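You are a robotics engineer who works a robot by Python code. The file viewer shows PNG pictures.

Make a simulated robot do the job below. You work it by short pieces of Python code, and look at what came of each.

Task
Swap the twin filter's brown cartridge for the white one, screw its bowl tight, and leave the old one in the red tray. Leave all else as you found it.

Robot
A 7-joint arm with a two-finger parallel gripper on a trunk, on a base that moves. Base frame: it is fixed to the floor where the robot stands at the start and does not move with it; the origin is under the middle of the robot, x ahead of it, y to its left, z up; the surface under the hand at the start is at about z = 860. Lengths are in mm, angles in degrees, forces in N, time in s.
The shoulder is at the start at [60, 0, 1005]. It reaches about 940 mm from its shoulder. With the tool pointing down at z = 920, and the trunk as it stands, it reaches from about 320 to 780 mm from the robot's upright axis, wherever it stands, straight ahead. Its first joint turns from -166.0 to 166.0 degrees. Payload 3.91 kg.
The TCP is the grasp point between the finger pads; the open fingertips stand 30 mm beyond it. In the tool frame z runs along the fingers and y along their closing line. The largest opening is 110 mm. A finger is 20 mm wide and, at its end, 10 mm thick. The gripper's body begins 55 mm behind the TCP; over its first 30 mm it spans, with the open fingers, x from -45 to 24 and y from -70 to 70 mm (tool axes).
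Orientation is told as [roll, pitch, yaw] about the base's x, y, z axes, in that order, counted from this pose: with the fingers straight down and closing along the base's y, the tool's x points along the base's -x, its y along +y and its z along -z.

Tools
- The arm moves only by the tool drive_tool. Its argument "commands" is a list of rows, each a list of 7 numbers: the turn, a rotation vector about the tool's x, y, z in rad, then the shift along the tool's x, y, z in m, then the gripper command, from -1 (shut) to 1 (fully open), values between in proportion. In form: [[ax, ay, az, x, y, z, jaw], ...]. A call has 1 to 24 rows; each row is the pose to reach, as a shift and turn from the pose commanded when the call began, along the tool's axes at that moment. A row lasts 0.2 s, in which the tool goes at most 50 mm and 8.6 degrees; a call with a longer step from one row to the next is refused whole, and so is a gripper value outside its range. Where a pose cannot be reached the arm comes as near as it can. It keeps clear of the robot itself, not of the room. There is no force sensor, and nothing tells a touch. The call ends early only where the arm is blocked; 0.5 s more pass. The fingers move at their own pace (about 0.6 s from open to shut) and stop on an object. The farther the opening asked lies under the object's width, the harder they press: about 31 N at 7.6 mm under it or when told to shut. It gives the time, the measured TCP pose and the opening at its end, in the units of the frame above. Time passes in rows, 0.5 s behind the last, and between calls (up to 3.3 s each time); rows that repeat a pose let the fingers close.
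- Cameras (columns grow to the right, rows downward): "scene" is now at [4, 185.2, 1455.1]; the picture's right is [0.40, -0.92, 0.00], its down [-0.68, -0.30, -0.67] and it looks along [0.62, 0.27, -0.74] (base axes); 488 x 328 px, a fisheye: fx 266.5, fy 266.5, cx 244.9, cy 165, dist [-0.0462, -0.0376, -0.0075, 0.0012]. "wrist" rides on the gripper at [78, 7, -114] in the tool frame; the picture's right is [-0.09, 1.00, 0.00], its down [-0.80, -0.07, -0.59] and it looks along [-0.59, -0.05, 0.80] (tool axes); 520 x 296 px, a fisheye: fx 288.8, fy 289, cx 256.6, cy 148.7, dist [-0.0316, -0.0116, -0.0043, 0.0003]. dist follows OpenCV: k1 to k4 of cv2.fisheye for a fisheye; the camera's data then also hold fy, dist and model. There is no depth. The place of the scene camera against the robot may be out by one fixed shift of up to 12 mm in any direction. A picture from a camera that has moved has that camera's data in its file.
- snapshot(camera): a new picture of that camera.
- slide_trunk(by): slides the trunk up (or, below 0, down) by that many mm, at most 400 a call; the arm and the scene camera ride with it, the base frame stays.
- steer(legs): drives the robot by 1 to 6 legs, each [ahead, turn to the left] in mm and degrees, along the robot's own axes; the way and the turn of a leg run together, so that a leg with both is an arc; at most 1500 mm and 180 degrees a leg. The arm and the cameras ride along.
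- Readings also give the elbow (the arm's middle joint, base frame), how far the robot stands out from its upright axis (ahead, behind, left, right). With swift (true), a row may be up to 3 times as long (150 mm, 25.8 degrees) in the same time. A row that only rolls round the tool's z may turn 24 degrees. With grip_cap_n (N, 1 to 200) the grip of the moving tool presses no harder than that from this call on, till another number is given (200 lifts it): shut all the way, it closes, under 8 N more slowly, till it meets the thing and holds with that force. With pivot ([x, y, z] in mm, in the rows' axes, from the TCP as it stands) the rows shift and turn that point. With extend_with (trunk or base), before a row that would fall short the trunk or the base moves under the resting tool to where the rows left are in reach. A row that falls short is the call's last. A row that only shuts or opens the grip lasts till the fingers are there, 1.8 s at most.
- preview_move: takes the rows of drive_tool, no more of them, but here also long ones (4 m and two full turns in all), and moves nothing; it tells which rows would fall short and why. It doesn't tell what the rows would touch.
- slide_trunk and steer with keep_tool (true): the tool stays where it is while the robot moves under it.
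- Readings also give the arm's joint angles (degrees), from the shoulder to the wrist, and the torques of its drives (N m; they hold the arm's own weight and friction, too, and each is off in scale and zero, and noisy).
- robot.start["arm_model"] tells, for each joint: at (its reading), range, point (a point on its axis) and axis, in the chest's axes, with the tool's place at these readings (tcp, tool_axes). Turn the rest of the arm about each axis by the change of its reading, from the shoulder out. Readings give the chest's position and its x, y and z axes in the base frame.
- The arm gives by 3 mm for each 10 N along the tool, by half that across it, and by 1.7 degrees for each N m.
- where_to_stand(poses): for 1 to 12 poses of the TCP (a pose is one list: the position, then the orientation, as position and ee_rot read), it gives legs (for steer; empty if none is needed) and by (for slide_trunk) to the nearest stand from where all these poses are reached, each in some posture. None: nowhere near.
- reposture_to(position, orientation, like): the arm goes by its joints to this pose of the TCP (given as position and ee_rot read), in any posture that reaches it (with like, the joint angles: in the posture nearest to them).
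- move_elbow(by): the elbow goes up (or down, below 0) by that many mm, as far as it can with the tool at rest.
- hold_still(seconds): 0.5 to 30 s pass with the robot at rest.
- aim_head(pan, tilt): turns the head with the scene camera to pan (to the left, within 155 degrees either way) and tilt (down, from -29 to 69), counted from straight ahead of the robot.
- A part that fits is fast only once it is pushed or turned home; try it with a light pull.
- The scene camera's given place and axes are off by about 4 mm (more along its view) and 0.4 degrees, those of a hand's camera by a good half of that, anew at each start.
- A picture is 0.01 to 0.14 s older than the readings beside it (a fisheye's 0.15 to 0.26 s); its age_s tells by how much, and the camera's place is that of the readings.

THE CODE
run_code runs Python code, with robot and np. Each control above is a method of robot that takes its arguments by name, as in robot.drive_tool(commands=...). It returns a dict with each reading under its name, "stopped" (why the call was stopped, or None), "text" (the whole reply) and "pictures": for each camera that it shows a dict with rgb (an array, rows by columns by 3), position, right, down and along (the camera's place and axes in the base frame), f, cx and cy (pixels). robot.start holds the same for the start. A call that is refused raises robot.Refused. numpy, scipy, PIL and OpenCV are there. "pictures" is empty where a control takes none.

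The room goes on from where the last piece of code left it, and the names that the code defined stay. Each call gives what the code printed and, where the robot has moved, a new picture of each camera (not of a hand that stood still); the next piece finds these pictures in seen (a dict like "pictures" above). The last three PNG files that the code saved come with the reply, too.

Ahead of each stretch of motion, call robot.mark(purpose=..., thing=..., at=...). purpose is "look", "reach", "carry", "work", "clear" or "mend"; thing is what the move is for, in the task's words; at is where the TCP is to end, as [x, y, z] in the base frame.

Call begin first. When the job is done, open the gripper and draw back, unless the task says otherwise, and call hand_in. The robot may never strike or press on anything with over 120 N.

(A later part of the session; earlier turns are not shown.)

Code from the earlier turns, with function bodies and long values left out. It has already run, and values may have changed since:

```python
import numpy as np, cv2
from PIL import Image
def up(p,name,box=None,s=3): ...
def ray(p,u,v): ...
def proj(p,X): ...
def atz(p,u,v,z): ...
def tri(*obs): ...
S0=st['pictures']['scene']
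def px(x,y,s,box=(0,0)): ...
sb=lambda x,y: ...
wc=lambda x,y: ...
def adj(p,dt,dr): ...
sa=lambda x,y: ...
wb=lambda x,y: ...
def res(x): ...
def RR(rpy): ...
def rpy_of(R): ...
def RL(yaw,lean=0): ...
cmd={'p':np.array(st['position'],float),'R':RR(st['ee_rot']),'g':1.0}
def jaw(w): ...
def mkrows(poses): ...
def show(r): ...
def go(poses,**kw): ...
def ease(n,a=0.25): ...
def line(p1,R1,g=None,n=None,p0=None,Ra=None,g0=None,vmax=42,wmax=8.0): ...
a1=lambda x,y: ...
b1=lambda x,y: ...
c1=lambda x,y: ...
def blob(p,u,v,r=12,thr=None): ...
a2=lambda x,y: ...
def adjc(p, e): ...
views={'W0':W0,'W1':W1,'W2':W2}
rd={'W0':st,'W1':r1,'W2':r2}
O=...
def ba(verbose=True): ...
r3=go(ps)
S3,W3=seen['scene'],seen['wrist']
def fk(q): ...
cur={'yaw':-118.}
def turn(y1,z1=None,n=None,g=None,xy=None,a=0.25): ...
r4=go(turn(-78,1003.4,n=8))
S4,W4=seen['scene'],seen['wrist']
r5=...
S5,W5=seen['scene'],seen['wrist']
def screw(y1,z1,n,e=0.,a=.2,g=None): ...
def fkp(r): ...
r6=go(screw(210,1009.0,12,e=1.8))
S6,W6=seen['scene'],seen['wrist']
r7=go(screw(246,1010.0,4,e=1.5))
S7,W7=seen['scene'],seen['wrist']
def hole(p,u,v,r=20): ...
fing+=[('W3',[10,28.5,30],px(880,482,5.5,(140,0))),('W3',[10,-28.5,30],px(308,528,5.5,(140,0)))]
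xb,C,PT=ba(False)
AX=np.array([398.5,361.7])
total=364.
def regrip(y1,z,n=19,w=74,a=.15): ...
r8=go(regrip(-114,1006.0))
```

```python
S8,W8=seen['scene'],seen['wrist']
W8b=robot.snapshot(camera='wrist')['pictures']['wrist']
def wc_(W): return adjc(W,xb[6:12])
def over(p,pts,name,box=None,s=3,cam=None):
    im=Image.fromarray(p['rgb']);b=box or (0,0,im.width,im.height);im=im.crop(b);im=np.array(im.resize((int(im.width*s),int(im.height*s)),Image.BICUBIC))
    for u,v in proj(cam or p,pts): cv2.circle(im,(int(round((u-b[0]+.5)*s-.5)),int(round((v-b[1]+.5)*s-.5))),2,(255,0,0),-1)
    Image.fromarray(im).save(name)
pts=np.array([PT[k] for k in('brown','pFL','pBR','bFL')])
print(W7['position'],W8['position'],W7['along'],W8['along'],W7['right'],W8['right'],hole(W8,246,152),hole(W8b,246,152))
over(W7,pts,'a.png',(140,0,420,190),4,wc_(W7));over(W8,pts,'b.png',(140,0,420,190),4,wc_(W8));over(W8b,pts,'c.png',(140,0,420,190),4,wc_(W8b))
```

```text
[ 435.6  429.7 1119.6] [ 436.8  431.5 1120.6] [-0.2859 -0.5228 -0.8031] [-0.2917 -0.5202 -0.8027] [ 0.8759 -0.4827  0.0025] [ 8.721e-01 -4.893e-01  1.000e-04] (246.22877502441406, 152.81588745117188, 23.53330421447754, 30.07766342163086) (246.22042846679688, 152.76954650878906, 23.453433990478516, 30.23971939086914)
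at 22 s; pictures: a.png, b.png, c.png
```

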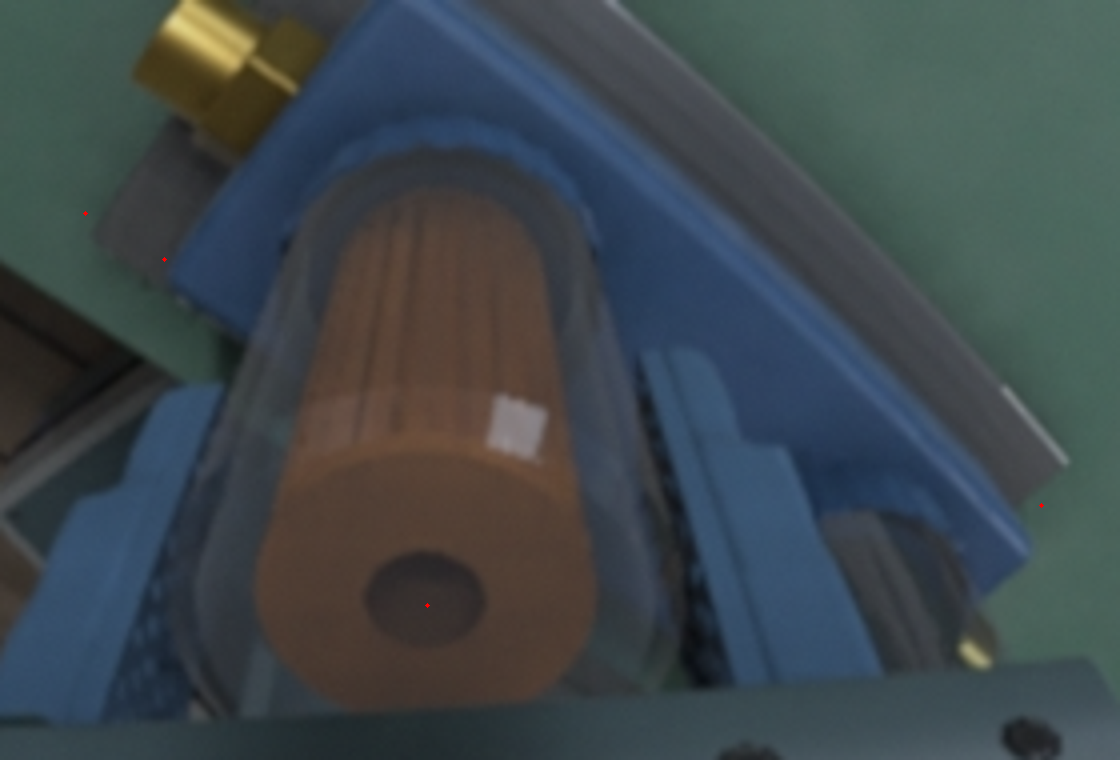

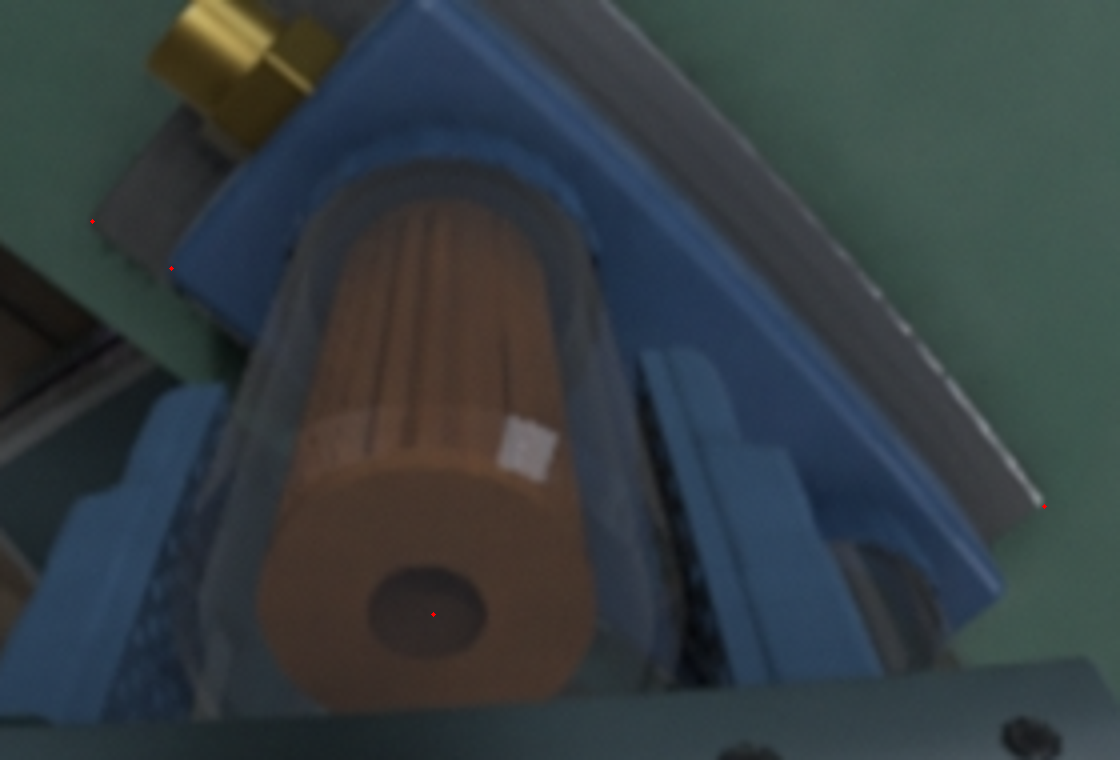

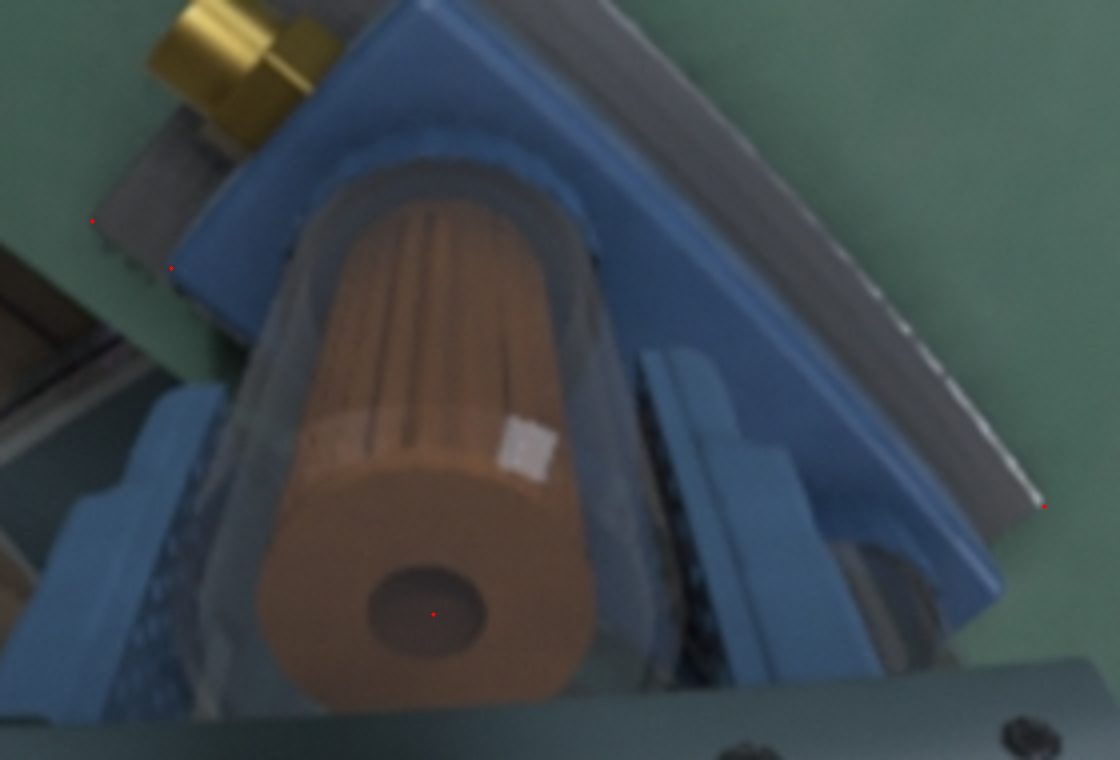

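```python
views.pop('W7');O['brown'].pop('W7');views['W8']=W8b;rd['W8']=r8;O['brown']['W8']=(246.22,152.8)
robot.mark(purpose='work',thing='bowl of the brown cartridge: unscrew',at=[398.5,361.7,1012])
r9=go(screw(66,1011.0,12,e=0));total+=180
W9=robot.snapshot(camera='wrist')['pictures']['wrist']
print(fkp(r9),cmd['p'],W9['position'],hole(W9,246,150))
```

```text
t 24.4 pos [397.2, 361.1, 1008.0] rot [0.0, 0.0, 66.3] w 56.7 stopped None
  err [-1.3 -0.6 -3. ] rerr [0.  0.  0.3] q [-24.6, 22.7, 28.7, 98.0, -12.1, 62.2, -9.2] tau [-1.16, -18.72, 4.27, -9.75, 0.38, -0.49, 0.01] elbow [211.4, 87.6, 1343.1]
[ 399.7  362.3 1007.7] [ 398.5  361.7 1011. ] [ 360.1  292.5 1123.5] (246.27406311035156, 150.38063049316406, 23.389080047607422, 29.575605392456055)
at 24 s; pictures: scene, wrist
```

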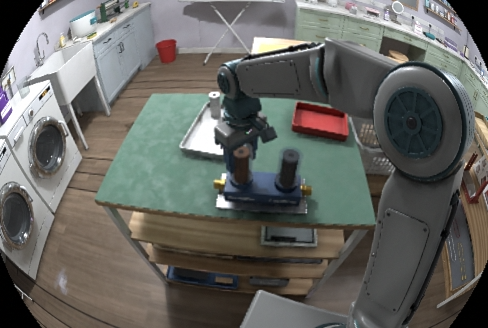

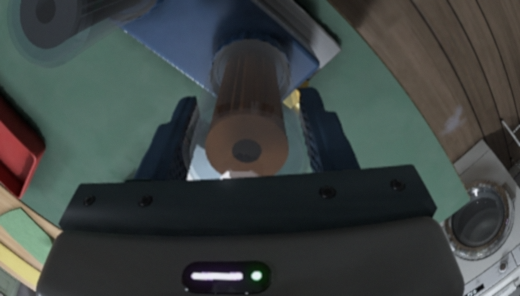

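```python
r10=go(screw(244,1012.3,12,e=0));total+=178
W10=robot.snapshot(camera='wrist')['pictures']['wrist']
print(fkp(r10),cmd['p'],W10['position'],hole(W10,246,148))
```

```text
t 27.1 pos [398.8, 362.0, 1009.8] rot [0.1, -0.2, -115.8] w 56.7 stopped None
  err [ 0.3  0.3 -2.5] rerr [-0.2 -0.   0.2] q [0.6, 37.8, 69.7, 97.6, -37.3, 71.8, -166.4] tau [-0.65, -17.45, 8.82, -8.05, 0.39, 0.04, 0.07] elbow [303.1, 31.1, 1295.2]
[ 399.   361.  1010.9] [ 398.5  361.7 1012.3] [ 439.7  430.  1124.5] (246.35507202148438, 148.79391479492188, 23.378650665283203, 29.51435661315918)
at 27 s; pictures: scene, wrist
```

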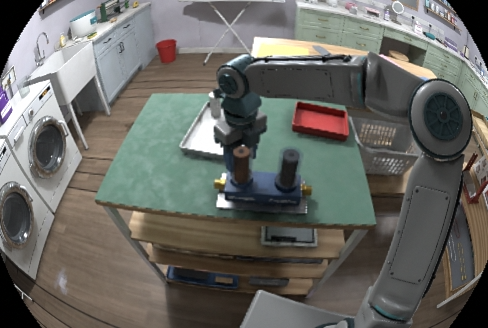

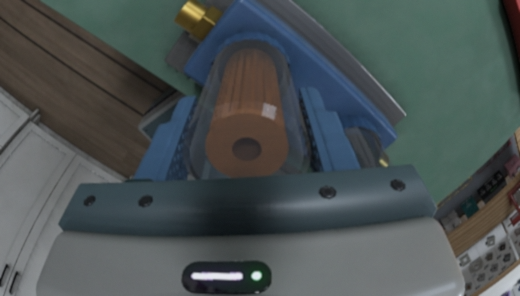

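```python
W10s=seen['wrist'];W10b=robot.snapshot(camera='wrist')['pictures']['wrist']
for W in (W10,W10s,W10b): print(W['position'],W['right'],W['age_s'],hole(W,246,148))
over(W10,pts,'a.png',(100,0,420,190),4,wc_(W10));over(W10b,pts,'b.png',(100,0,420,190),4,wc_(W10b))
S10=robot.snapshot(camera='scene')['pictures']['scene']
im=np.hstack([np.array(Image.fromarray(S['rgb']).crop((205,135,325,220)).resize((720,510),Image.BICUBIC)) for S in (S0,S10)]);Image.fromarray(im).save('c.png')
```

```text
[ 439.7  430.  1124.5] [ 8.578e-01 -5.140e-01  4.000e-04] 0.232 (246.35507202148438, 148.79391479492188, 23.378650665283203, 29.51435661315918)
[ 439.7  430.  1124.5] [ 8.578e-01 -5.140e-01  4.000e-04] 0.232 (246.35238647460938, 148.744384765625, 23.350927352905273, 29.436731338500977)
[ 439.7  430.  1124.5] [ 8.578e-01 -5.140e-01  4.000e-04] 0.232 (246.31150817871094, 148.68798828125, 23.229429244995117, 29.478418350219727)
at 27 s; pictures: a.png, b.png, c.png
```

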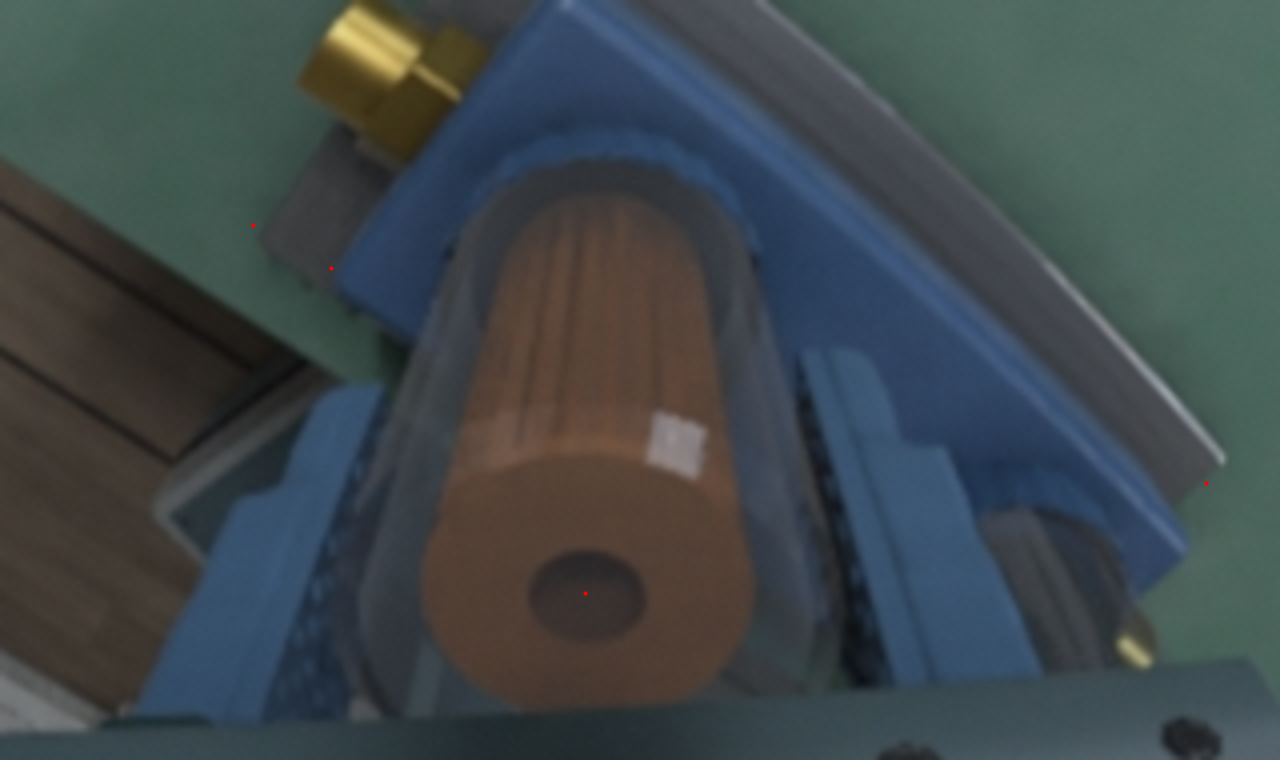

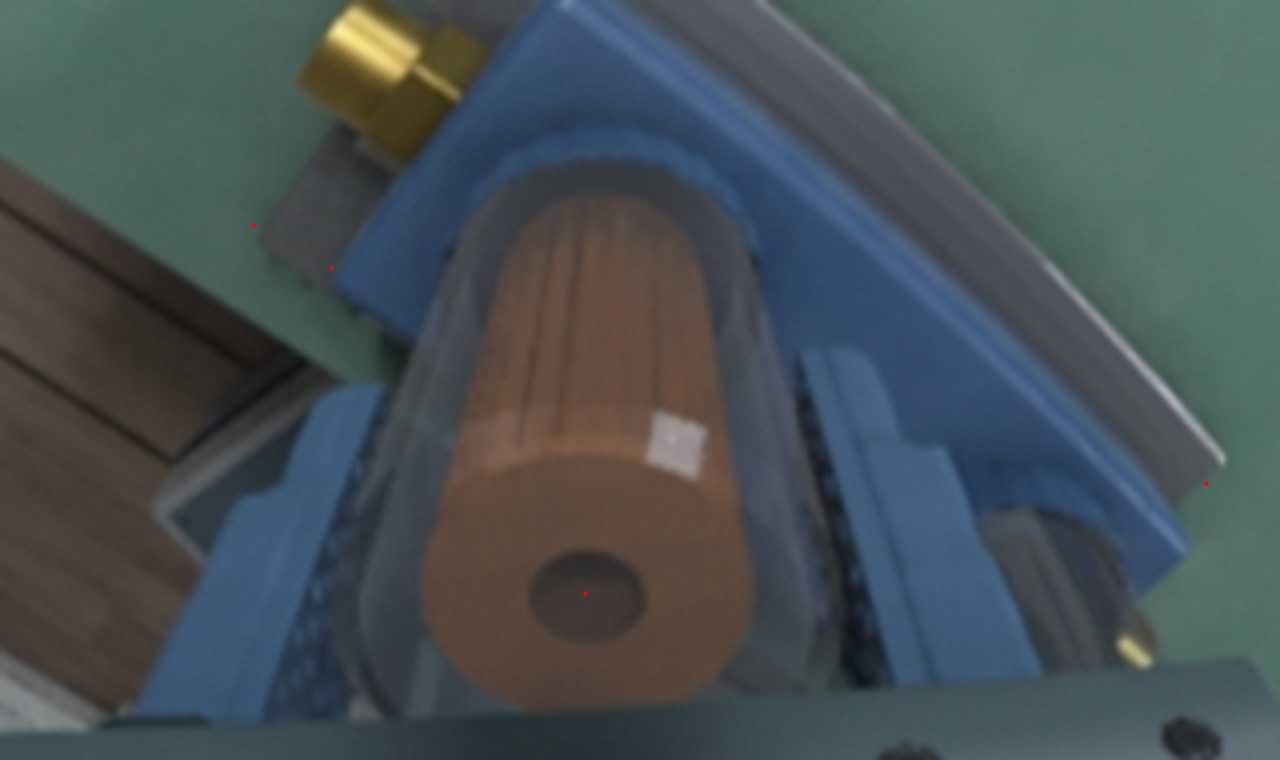

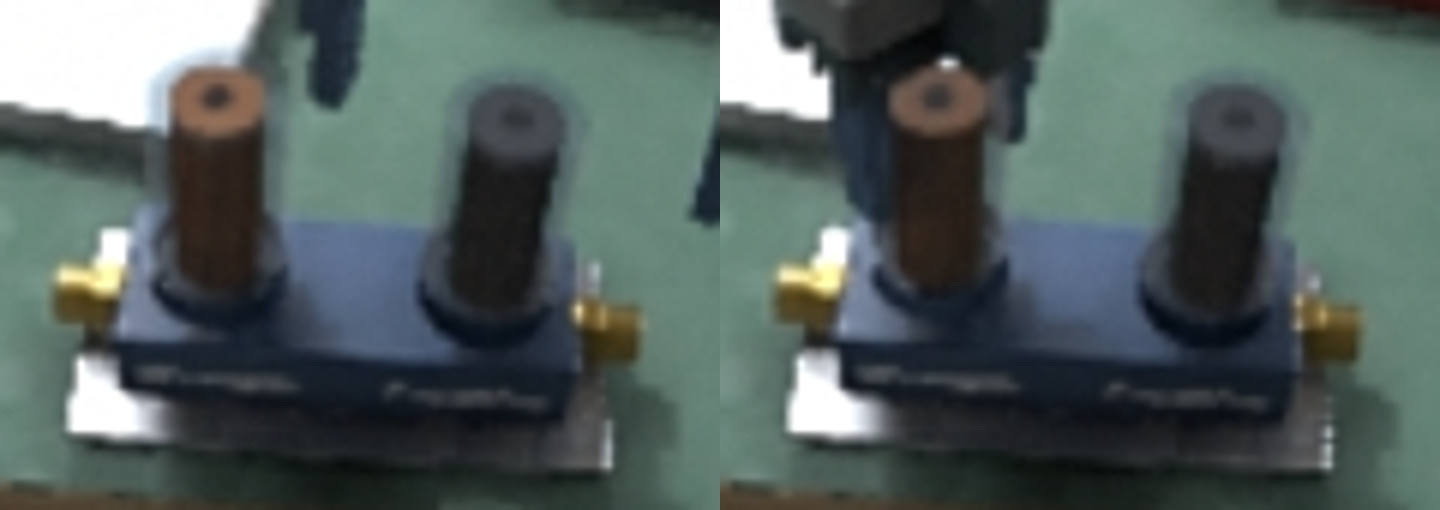

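```python
for k in('W5','W6','W4'):
    views.pop(k,None)
    for n in O: O[n].pop(k,None)
robot.mark(purpose='reach',thing='bowl: grip anew for the next turn',at=[398.5,361.7,1009])
r11=go(regrip(-114,1009.0))
W11=robot.snapshot(camera='wrist')['pictures']['wrist'];print(fkp(r11),W11['position'],hole(W11,246,149))
robot.mark(purpose='work',thing='bowl of the brown cartridge: unscrew',at=[398.5,361.7,1014])
r12=go(screw(44,1014.0,11,e=0));total+=158
W12=robot.snapshot(camera='wrist')['pictures']['wrist']
print(fkp(r12),cmd['p'],W12['position'],hole(W12,246,146),total)
```

```text
t 32.7 pos [398.8, 362.0, 1009.6] rot [-0.2, 0.0, -114.3] w 57.0 stopped None
  err [0.3 0.3 0.6] rerr [ 0.1  0.2 -0.3] q [-51.0, 20.7, -5.3, 97.6, 2.3, 61.8, 159.1] tau [-0.92, -15.63, 0.77, -6.64, 0.41, 0.43, 0.05] elbow [169.8, 128.3, 1346.2]
[ 399.1  361.2 1010.5] [ 436.5  429.8 1123.7] (246.00294494628906, 148.9194793701172, 23.426467895507812, 29.318113327026367)
t 35.3 pos [398.4, 361.4, 1010.8] rot [-0.2, -0.1, 44.2] w 57.0 stopped None
  err [-0.1 -0.3 -3.2] rerr [-0.1 -0.2  0.2] q [-27.6, 22.0, 24.9, 97.7, -10.5, 62.5, 11.6] tau [-1.92, -18.31, 4.39, -9.37, 0.61, -0.02, 0.06] elbow [207.1, 96.5, 1345.2]
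[ 398.5  362.5 1012.4] [ 398.5  361.7 1014. ] [ 335.7  312.1 1125.5] (246.17733764648438, 146.72242736816406, 23.278776168823242, 29.16686248779297) 880.0
at 35 s; pictures: scene, wrist
```

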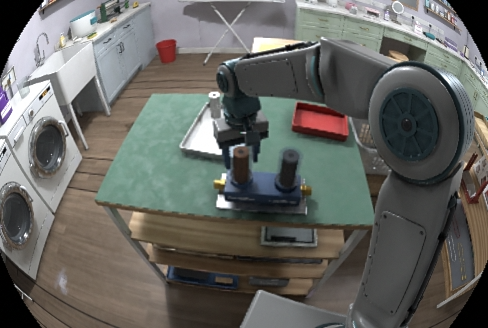

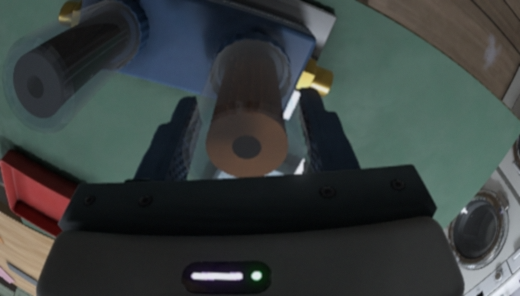

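```python
r13=go(screw(240,1015.7,13,e=0));total+=196
W13=robot.snapshot(camera='wrist')['pictures']['wrist']
print(fkp(r13),cmd['p'],W13['position'],hole(W13,246,144),total)
up(W13,'a.png',(140,0,420,190),4)
```

```text
t 38.2 pos [398.9, 361.1, 1013.0] rot [-0.2, 0.0, -120.0] w 57.0 stopped None
  err [ 0.4 -0.6 -2.7] rerr [0.1 0.2 0. ] q [0.0, 36.1, 67.7, 97.4, -35.1, 70.9, -164.0] tau [-1.42, -17.19, 8.24, -8.36, 0.38, 0.17, 0.01] elbow [295.7, 32.3, 1301.2]
[ 399.6  361.  1013.7] [ 398.5  361.7 1015.7] [ 442.9  424.9 1126.2] (246.17762756347656, 145.14157104492188, 23.152315139770508, 28.75945281982422) 1076.0
at 38 s; pictures: scene, wrist, a.png
```

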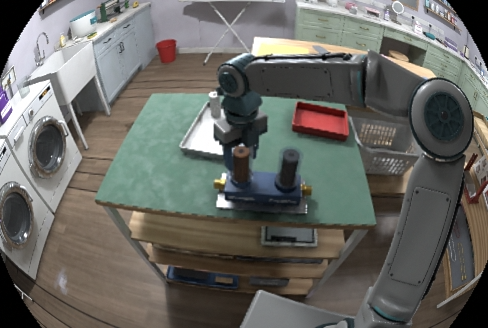

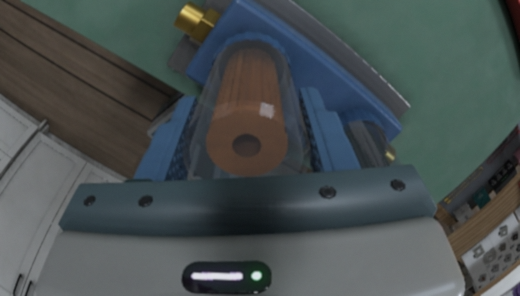

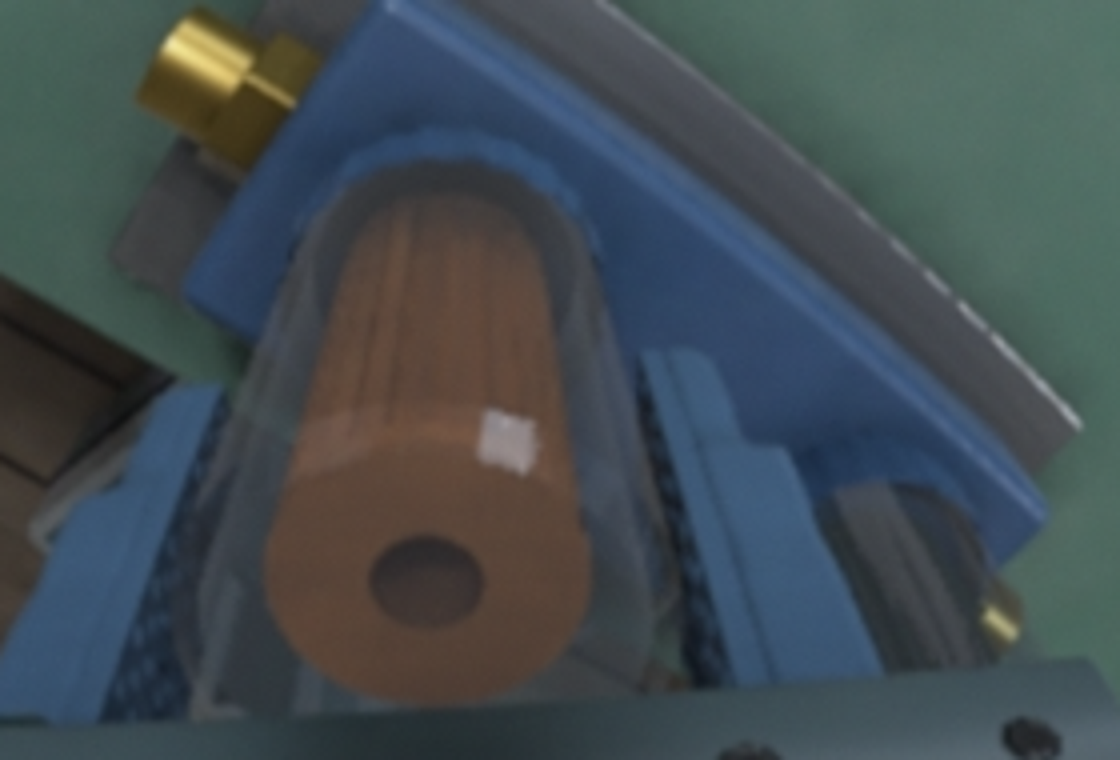

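```python
robot.mark(purpose='reach',thing='bowl: grip anew for the next turn',at=[398.5,361.7,1012])
r14=go(regrip(-114,1012.0))
W14=robot.snapshot(camera='wrist')['pictures']['wrist'];print(fkp(r14),W14['position'],hole(W14,246,145))
robot.mark(purpose='work',thing='bowl of the brown cartridge: unscrew',at=[398.5,361.7,1017])
r15=go(screw(44,1017.0,11,e=0));total+=158
W15=robot.snapshot(camera='wrist')['pictures']['wrist']
print(fkp(r15),cmd['p'],W15['position'],hole(W15,246,142),total)
S15=robot.snapshot(camera='scene')['pictures']['scene']
im=np.hstack([np.array(Image.fromarray(S['rgb']).crop((205,135,325,220)).resize((720,510),Image.BICUBIC)) for S in (S0,S15)]);Image.fromarray(im).save('c.png')
```

```text
t 43.8 pos [398.7, 360.8, 1012.5] rot [0.1, 0.0, -114.1] w 57.5 stopped None
  err [ 0.2 -0.9  0.5] rerr [-0.  -0.1 -0.1] q [-51.3, 20.5, -5.6, 97.4, 2.2, 62.2, 159.2] tau [-1.74, -15.68, 1.35, -6.95, 0.57, 0.26, 0.09] elbow [169.0, 128.0, 1345.5]
[ 399.2  361.3 1012.9] [ 435.9  429.5 1126.1] (245.93760681152344, 145.3606414794922, 23.3845272064209, 28.857038497924805)
t 46.5 pos [398.3, 362.5, 1016.6] rot [0.0, 0.2, 44.0] w 57.5 stopped None
  err [-0.2  0.8 -0.4] rerr [-0.1  0.1  0. ] q [-28.0, 21.8, 24.4, 97.0, -9.9, 63.4, 11.4] tau [0.39, -16.24, 2.08, -8.0, 0.06, 0.02, 0.07] elbow [205.8, 95.3, 1344.6]
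[ 398.8  361.7 1016. ] [ 398.5  361.7 1017. ] [ 336.6  314.4 1129.6] (242.7904815673828, 139.33409118652344, 23.200111389160156, 28.283227920532227) 1234.0
at 47 s; pictures: scene, wrist, c.png
```

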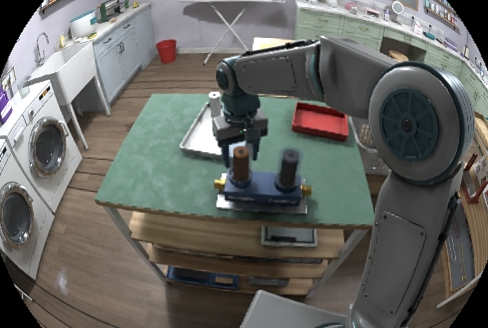

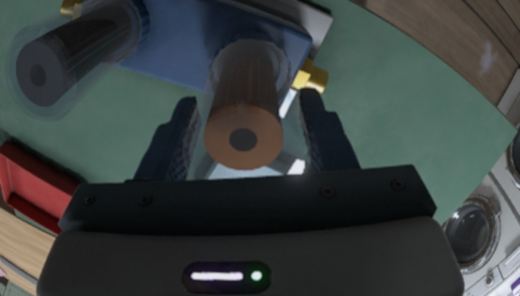

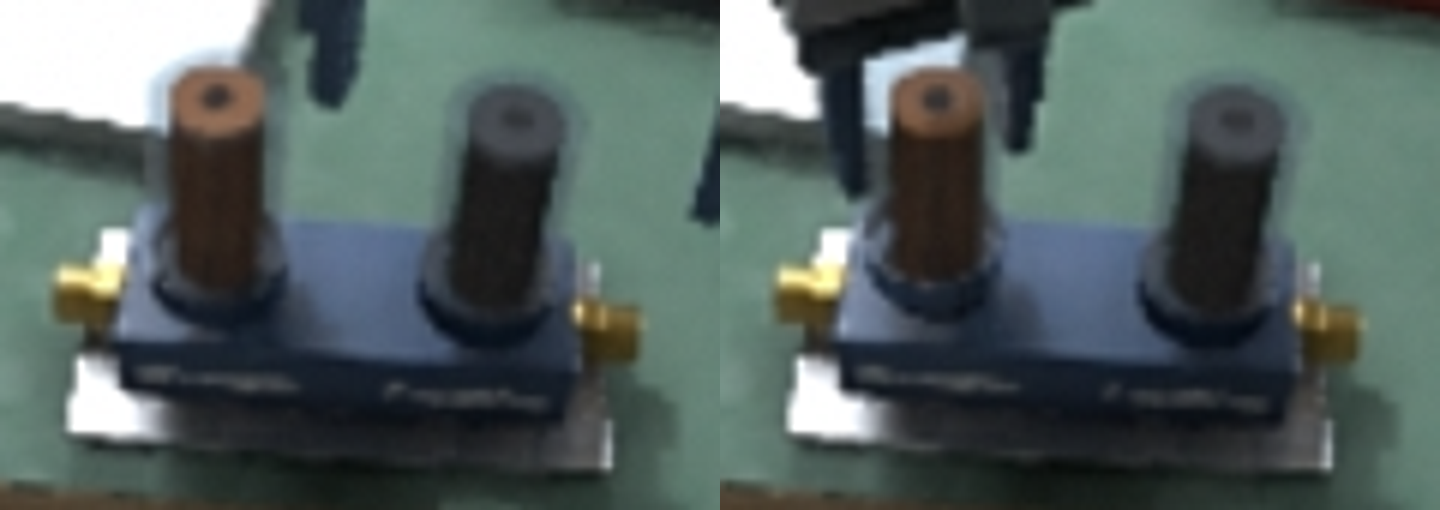

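```python
robot.mark(purpose='carry',thing='bowl: lift off and set on the table',at=[385,530,951])
r16=go(line([398.9,361.3,1034],RL(44),n=3))
if abs(r16['position'][2]-1034)<2.5:
    r17=robot.slide_trunk(by=110);cmd['p']=cmd['p']+[0,0,110];show(r17);print(r17['text'])
```

```text
t 47.6 pos [397.7, 363.1, 1035.4] rot [0.0, 0.1, 44.0] w 57.5 stopped None
  err [-1.2  1.8  1.4] rerr [-0.1  0.1  0. ] q [-27.9, 20.9, 24.6, 95.2, -9.4, 66.0, 11.0] tau [-0.22, -15.32, 1.64, -8.17, -0.01, 0.06, 0.02] elbow [198.6, 93.9, 1348.2]
t 49.6 pos [397.9, 362.5, 1143.1] rot [0.0, 0.2, 44.0] w 57.5 stopped None
  err [-1.   1.2 -0.9] rerr [-0.1  0.1  0. ] q [-27.6, 20.9, 24.9, 95.3, -9.5, 65.9, 11.0] tau [-0.12, -16.12, 2.07, -7.88, 0.12, 0.07, 0.04] elbow [201.4, 93.2, 1457.4]
clock: 49.6
position: [397.9, 362.5, 1143.1]
ee_rot: [0.0, 0.2, 44.0]
width: 57.5
joint angles: [-27.6, 20.9, 24.9, 95.3, -9.5, 65.9, 11.0]
joint torques: [-0.12, -16.12, 2.07, -7.88, 0.12, 0.07, 0.04]
elbow: [201.4, 93.2, 1457.4]
trunk travel left (down, up): [-560.0, 50.0]
robot x, y, heading: [3.2, 0.5, -0.1]
stands out: [455.0, 250.0, 419.0, 258.0]
chest position: [-1.0, 0.6, 1115.0]
chest axes: [[1.0, 0.0, -0.0001], [0.0, 1.0, -0.0002], [0.0001, 0.0002, 1.0]]
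head pan, tilt: [23.5, 47.8]
at 50 s; pictures: scene, wrist
```

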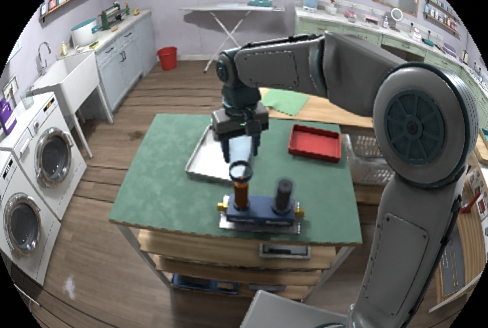

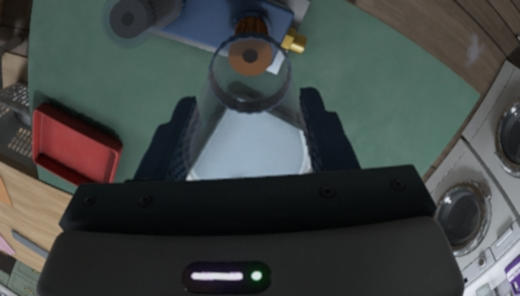

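```python
S17,W17=seen['scene'],seen['wrist']
up(W17,'a.png',(170,0,340,190),6)
up(S17,'b.png',(195,110,325,240),9)
print(S17['position'])
```

```text
[   4.1  185.4 1565.7]
at 50 s; pictures: a.png, b.png
```

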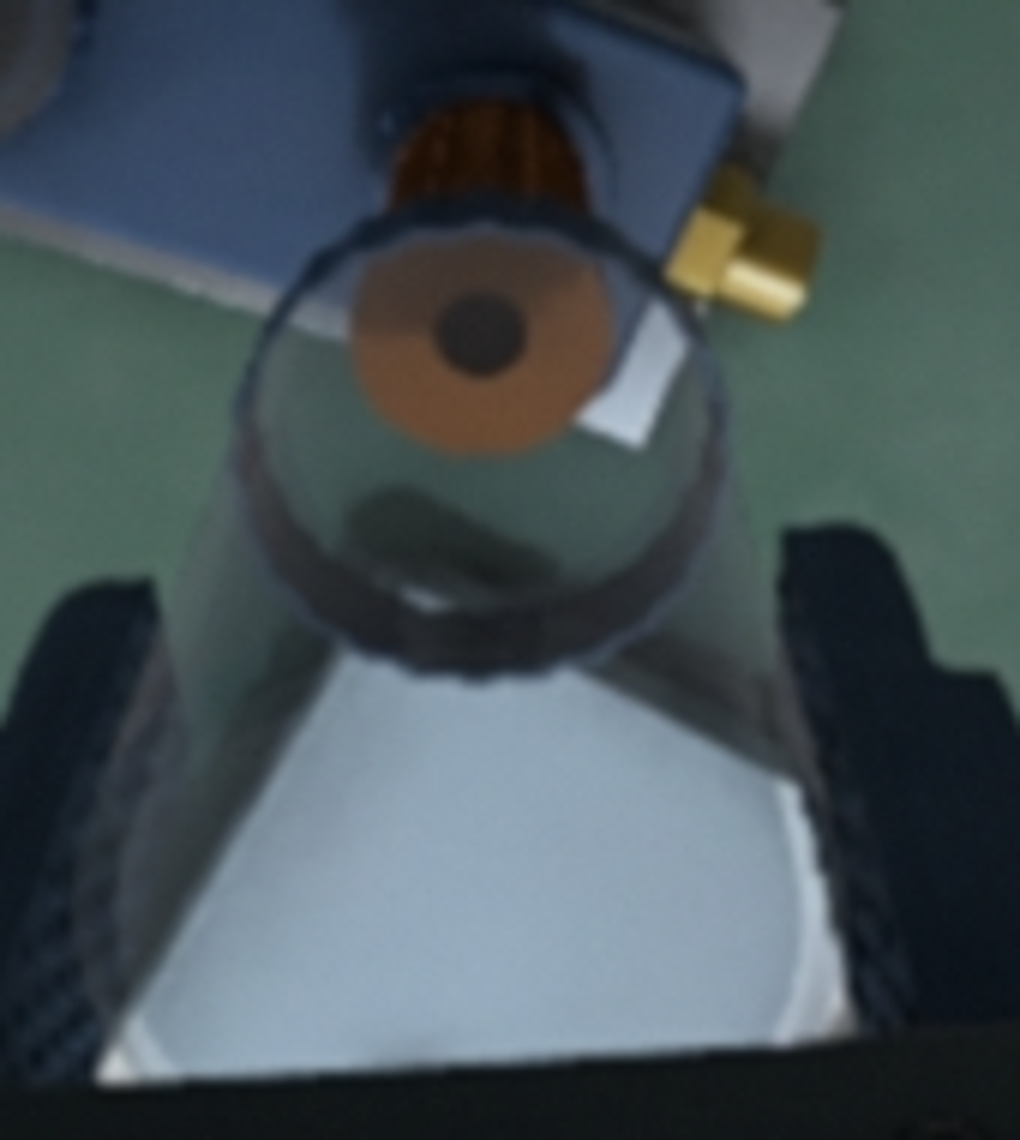

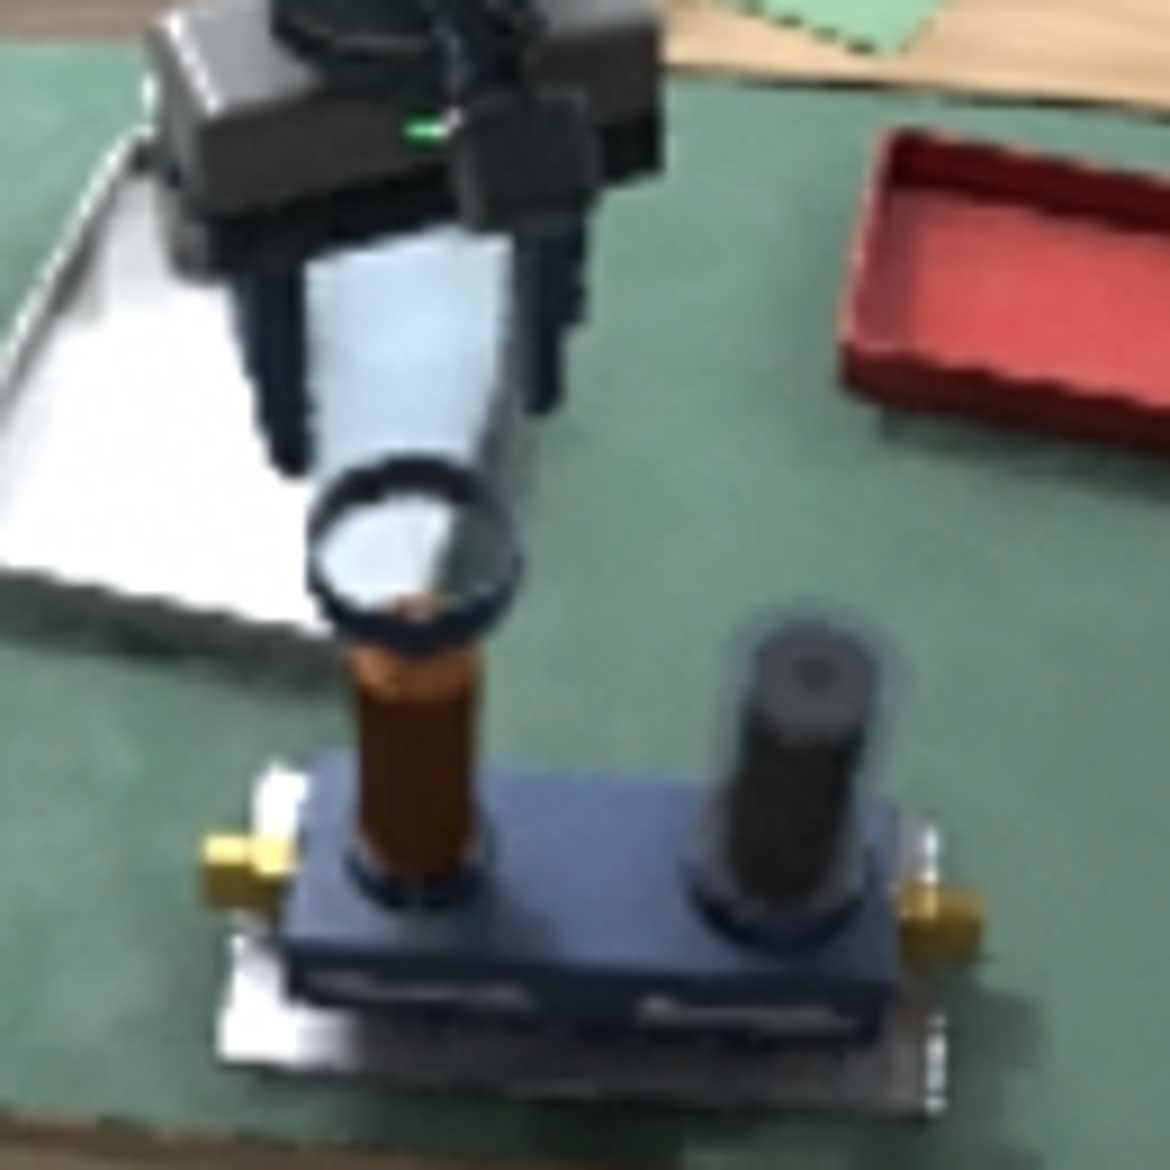

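```python
a17=lambda x,y:px(x,y,6,(170,0));b17=lambda x,y:px(x,y,9,(195,110))
Wc=wc_(W17);Sc=adj(S17,xb[:3],xb[3:6]);tcp=np.array([398.5,361.8,1143.5])
print('brown',atz(Wc,*a17(481,335),1020), 'black scene',atz(Sc,*b17(815,672),1020))
for d in (80,85,90,95,100):
    z=tcp[2]-d;n=atz(Wc,*a17(482,192),z);f=atz(Wc,*a17(478,607),z);l=atz(Wc,*a17(235,410),z+6);rr=atz(Wc,*a17(732,410),z+6)
    print(d,'near outer',np.linalg.norm((n-tcp)[:2]).round(1),'far inner',np.linalg.norm((f-tcp)[:2]).round(1),'halfwidth',(np.linalg.norm(l-rr)/2).round(1),'scene near',np.linalg.norm((atz(Sc,*b17(415,655),z)-tcp)[:2]).round(1),'scene far inner',np.linalg.norm((atz(Sc,*b17(415,492),z)-tcp)[:2]).round(1))
def prev(poses):
    r=robot.preview_move(commands=mkrows(poses));print(r['text']);return r
prev([([385,530,1100],RL(44),-1),([385,530,951],RL(44),-1),([385,530,1060],RL(44),1),([398,362,1090],RL(10,45),1),([398,362,985],RL(10,45),1),([398,362,1080],RL(10,45),1),([790,220,1000],RL(16,45),1),([790,220,928],RL(16,45),1),([740,220,1020],RL(16,45),1),([630,540,1000],RL(43,45),1),([674,582,928],RL(43,45),1),([674,582,1000],RL(43,45),1),([398,362,1040],RL(10,45),1)]);
```

```text
brown [ 399.26377525  362.46949288 1020.        ] black scene [ 433.21029236  253.09693294 1020.        ]
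80 near outer 30.6 far inner 23.1 halfwidth 28.8 scene near 38.4 scene far inner 19.9
85 near outer 29.4 far inner 25.6 halfwidth 29.6 scene near 34.4 scene far inner 24.5
90 near outer 28.3 far inner 28.2 halfwidth 30.3 scene near 30.4 scene far inner 29.0
95 near outer 27.1 far inner 30.7 halfwidth 31.1 scene near 26.4 scene far inner 33.6
100 near outer 25.9 far inner 33.3 halfwidth 31.9 scene near 22.5 scene far inner 38.2
every row is in reach
at 50 s; pictures: scene, wrist
```

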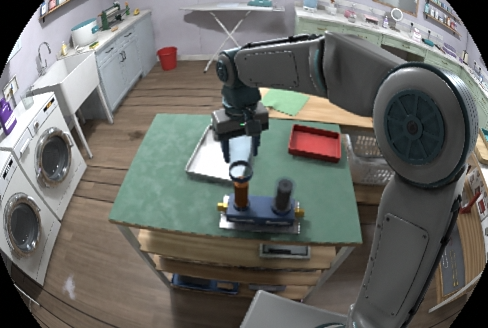

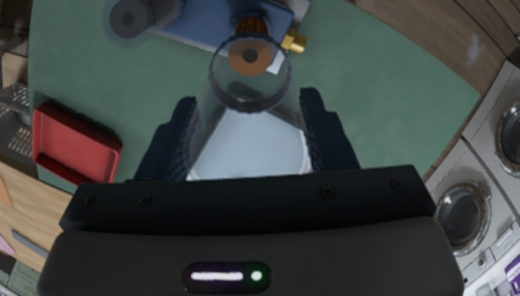

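```python
from scipy.ndimage import gaussian_filter1d
def smooth_s(n,a=.3):
    t=np.linspace(0,1,2001);u=np.minimum(1,np.minimum(t/a,(1-t)/a));v=(1-np.cos(np.pi*u))/2;s=np.cumsum(v);s=(s-s[0])/(s[-1]-s[0])
    return np.interp(np.arange(1,n+1)/n,t,s)
def path(wps,n=None,rnd=18.,vmax=44.,a=.3):
    # wps: [x,y,z,yaw,lean,width or None]; starts at the commanded pose; corners are rounded
    w0=(cmd['g']+1)*55
    W=[[*cmd['p'],cur['yaw'],cur.get('lean',0.),w0]]
    for w in wps: W.append([*w[:5],W[-1][5] if len(w)<6 or w[5] is None else w[5]])
    W=np.array(W,float);d=np.diff(W,axis=0)
    L=np.maximum(np.linalg.norm(d[:,:3],axis=1),np.hypot(d[:,3],d[:,4])*44/8.0);L=np.maximum(L,1e-3);cs=np.r_[0,np.cumsum(L)]
    m=2001;u=np.linspace(0,cs[-1],m);Q=np.stack([np.interp(u,cs,W[:,k]) for k in range(6)],1)
    sg=rnd/cs[-1]*(m-1);pad=min(int(4*sg)+1,m-1)
    Qp=np.vstack([2*Q[0]-Q[pad:0:-1],Q,2*Q[-1]-Q[-2:-pad-2:-1]]);Q=gaussian_filter1d(Qp,sg,axis=0)[pad:pad+m]
    Q[0]=W[0];Q[-1]=W[-1]
    if n is None: n=max(3,int(np.ceil(cs[-1]/vmax/(1-a))))
    out=[]
    for s in smooth_s(n,a):
        q=np.array([np.interp(s*cs[-1],u,Q[:,k]) for k in range(6)]);out.append((q[:3],RL(q[3],q[4]),jaw(q[5])))
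    return out,W[-1]
def run(wps,extra=(),**kw):
    gk={k:kw.pop(k) for k in list(kw) if k in('grip_cap_n',)}
    ps,e=path(wps,**kw)
    for g in extra: ps.append((ps[-1][0],ps[-1][1],g))
    r=go(ps,**gk);cur['yaw'],cur['lean']=e[3],e[4];print('  fk',fkp(r),'rows',len(ps));return r
def snap(c='wrist'): return robot.snapshot(camera=c)['pictures'][c]
BOWL=np.array([385.,530.])
r18=run([[392,440,1144,38,0],[385,530,1080,28,0],[385,530,954,25,0]],n=14)
```

```text
t 52.7 pos [383.6, 531.7, 954.7] rot [-0.2, -0.2, 25.0] w 57.5 stopped None
  err [-1.4  1.7  0.7] rerr [-0.1 -0.3 -0. ] q [-48.9, 51.0, 16.8, 75.4, -15.9, 55.9, 43.7] tau [0.32, -23.78, 2.51, -6.81, 0.1, -0.04, 0.07] elbow [259.2, 248.1, 1328.0]
  fk [382.8 532.1 954.9] rows 14
at 53 s; pictures: scene, wrist
```

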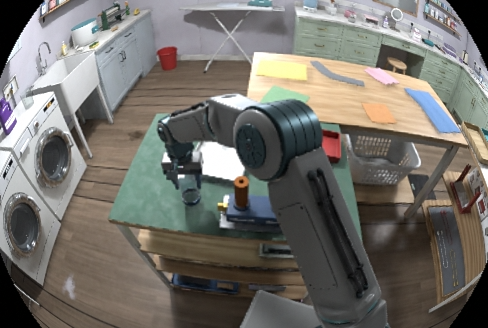

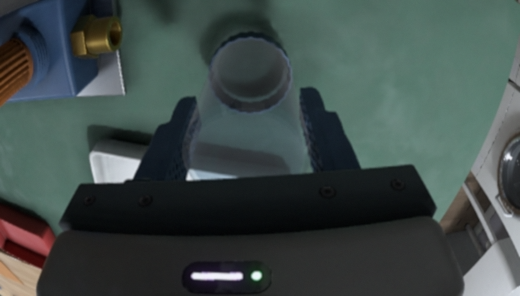

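```python
W18=seen['wrist']
r19=run([[385,530,946,25,0]],n=3);W19=snap();print(W18['position'],W19['position'])
```

```text
t 53.5 pos [384.0, 531.5, 950.7] rot [0.2, -0.2, 25.0] w 57.5 stopped None
  err [-1.   1.5  4.7] rerr [ 0.3 -0.1  0. ] q [-48.9, 51.3, 16.8, 75.6, -15.9, 55.2, 43.7] tau [-0.07, -19.2, 1.96, -5.4, 0.06, 0.33, 0.03] elbow [261.4, 248.7, 1324.8]
  fk [381.9 532.6 950.7] rows 3
[ 309.1  506.8 1070.1] [ 311.   505.8 1064.4]
at 54 s; pictures: scene, wrist
```

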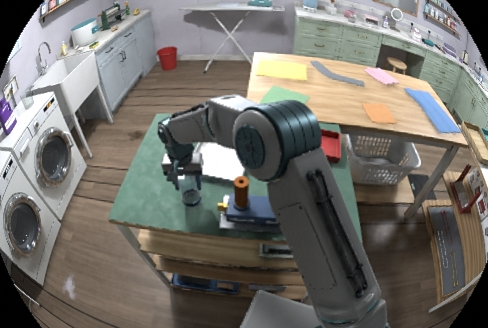

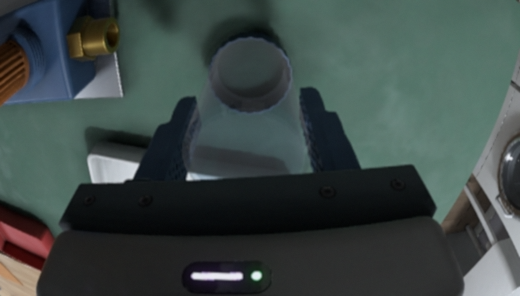

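```python
BOWL=np.array([383.4,531.8]);ZB=950.5
robot.mark(purpose='clear',thing='bowl',at=[385,530,1040])
ps=[(np.array([385,530,949.5]),cmd['R'],-1),(np.array([385,530,949.5]),cmd['R'],jaw(82))]
r20=go(ps)
def hd(yaw): return np.array([np.cos(np.radians(yaw)),np.sin(np.radians(yaw)),0])
G=np.array([398.4,361.7,987.]);tz=RL(10,45)[:,2]
robot.mark(purpose='reach',thing='brown cartridge',at=G.tolist())
r21=run([[385,530,1055,25,0,82],[360,440,1095,18,24,76],[*(G-tz*88),10,45,70]],n=16)
```

```text
t 54.2 pos [384.6, 530.1, 950.9] rot [0.1, -0.1, 25.0] w 81.6 stopped None
  err [-0.4  0.1  1.4] rerr [ 0.1 -0.   0. ] q [-48.8, 51.2, 16.7, 75.7, -15.9, 55.2, 43.7] tau [-0.81, -23.45, 2.41, -6.44, 0.07, -0.11, 0.13] elbow [261.1, 245.6, 1323.6]
t 58.1 pos [336.9, 350.9, 1048.5] rot [-0.3, -44.8, 10.3] w 70.4 stopped None
  err [-0.2  0.  -0.7] rerr [-0.2  0.2  0.1] q [-77.6, 15.5, -11.0, 133.0, -83.6, 34.0, 131.3] tau [-0.28, -11.99, -0.24, -5.55, -0.19, 0.54, 0.05] elbow [97.0, 130.6, 1472.3]
  fk [ 335.6  351.5 1048.9] rows 16
at 58 s; pictures: scene, wrist
```

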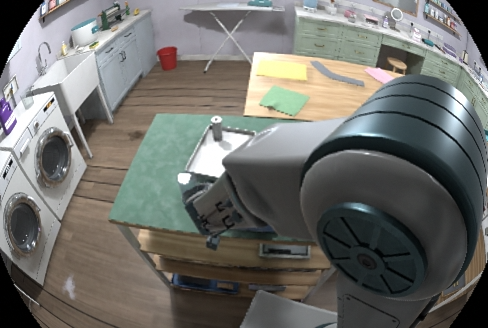

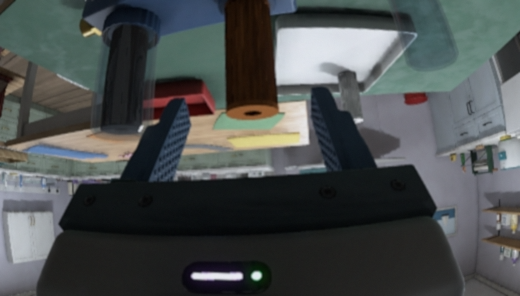

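```python
W21=seen['wrist'];S21=seen['scene']
def circ(c,r,n=24): t=np.linspace(0,2*np.pi,n,endpoint=False);return np.array(c)+np.stack([r*np.cos(t),r*np.sin(t),0*t],1)
pts=np.vstack([circ([398.4,361.7,1020],19),[[398.4,361.7,1020]],circ([433.6,252.1,1020],19),circ([674,582,960],19),circ([674,582,863],19),circ([*BOWL,973],28)])
over(W21,pts,'a.png',(80,0,470,160),4,wc_(W21))
up(W21,'b.png',(200,0,400,140),7)
up(S21,'c.png',(180,100,300,180),9)
```

```text
at 58 s; pictures: a.png, b.png, c.png
```

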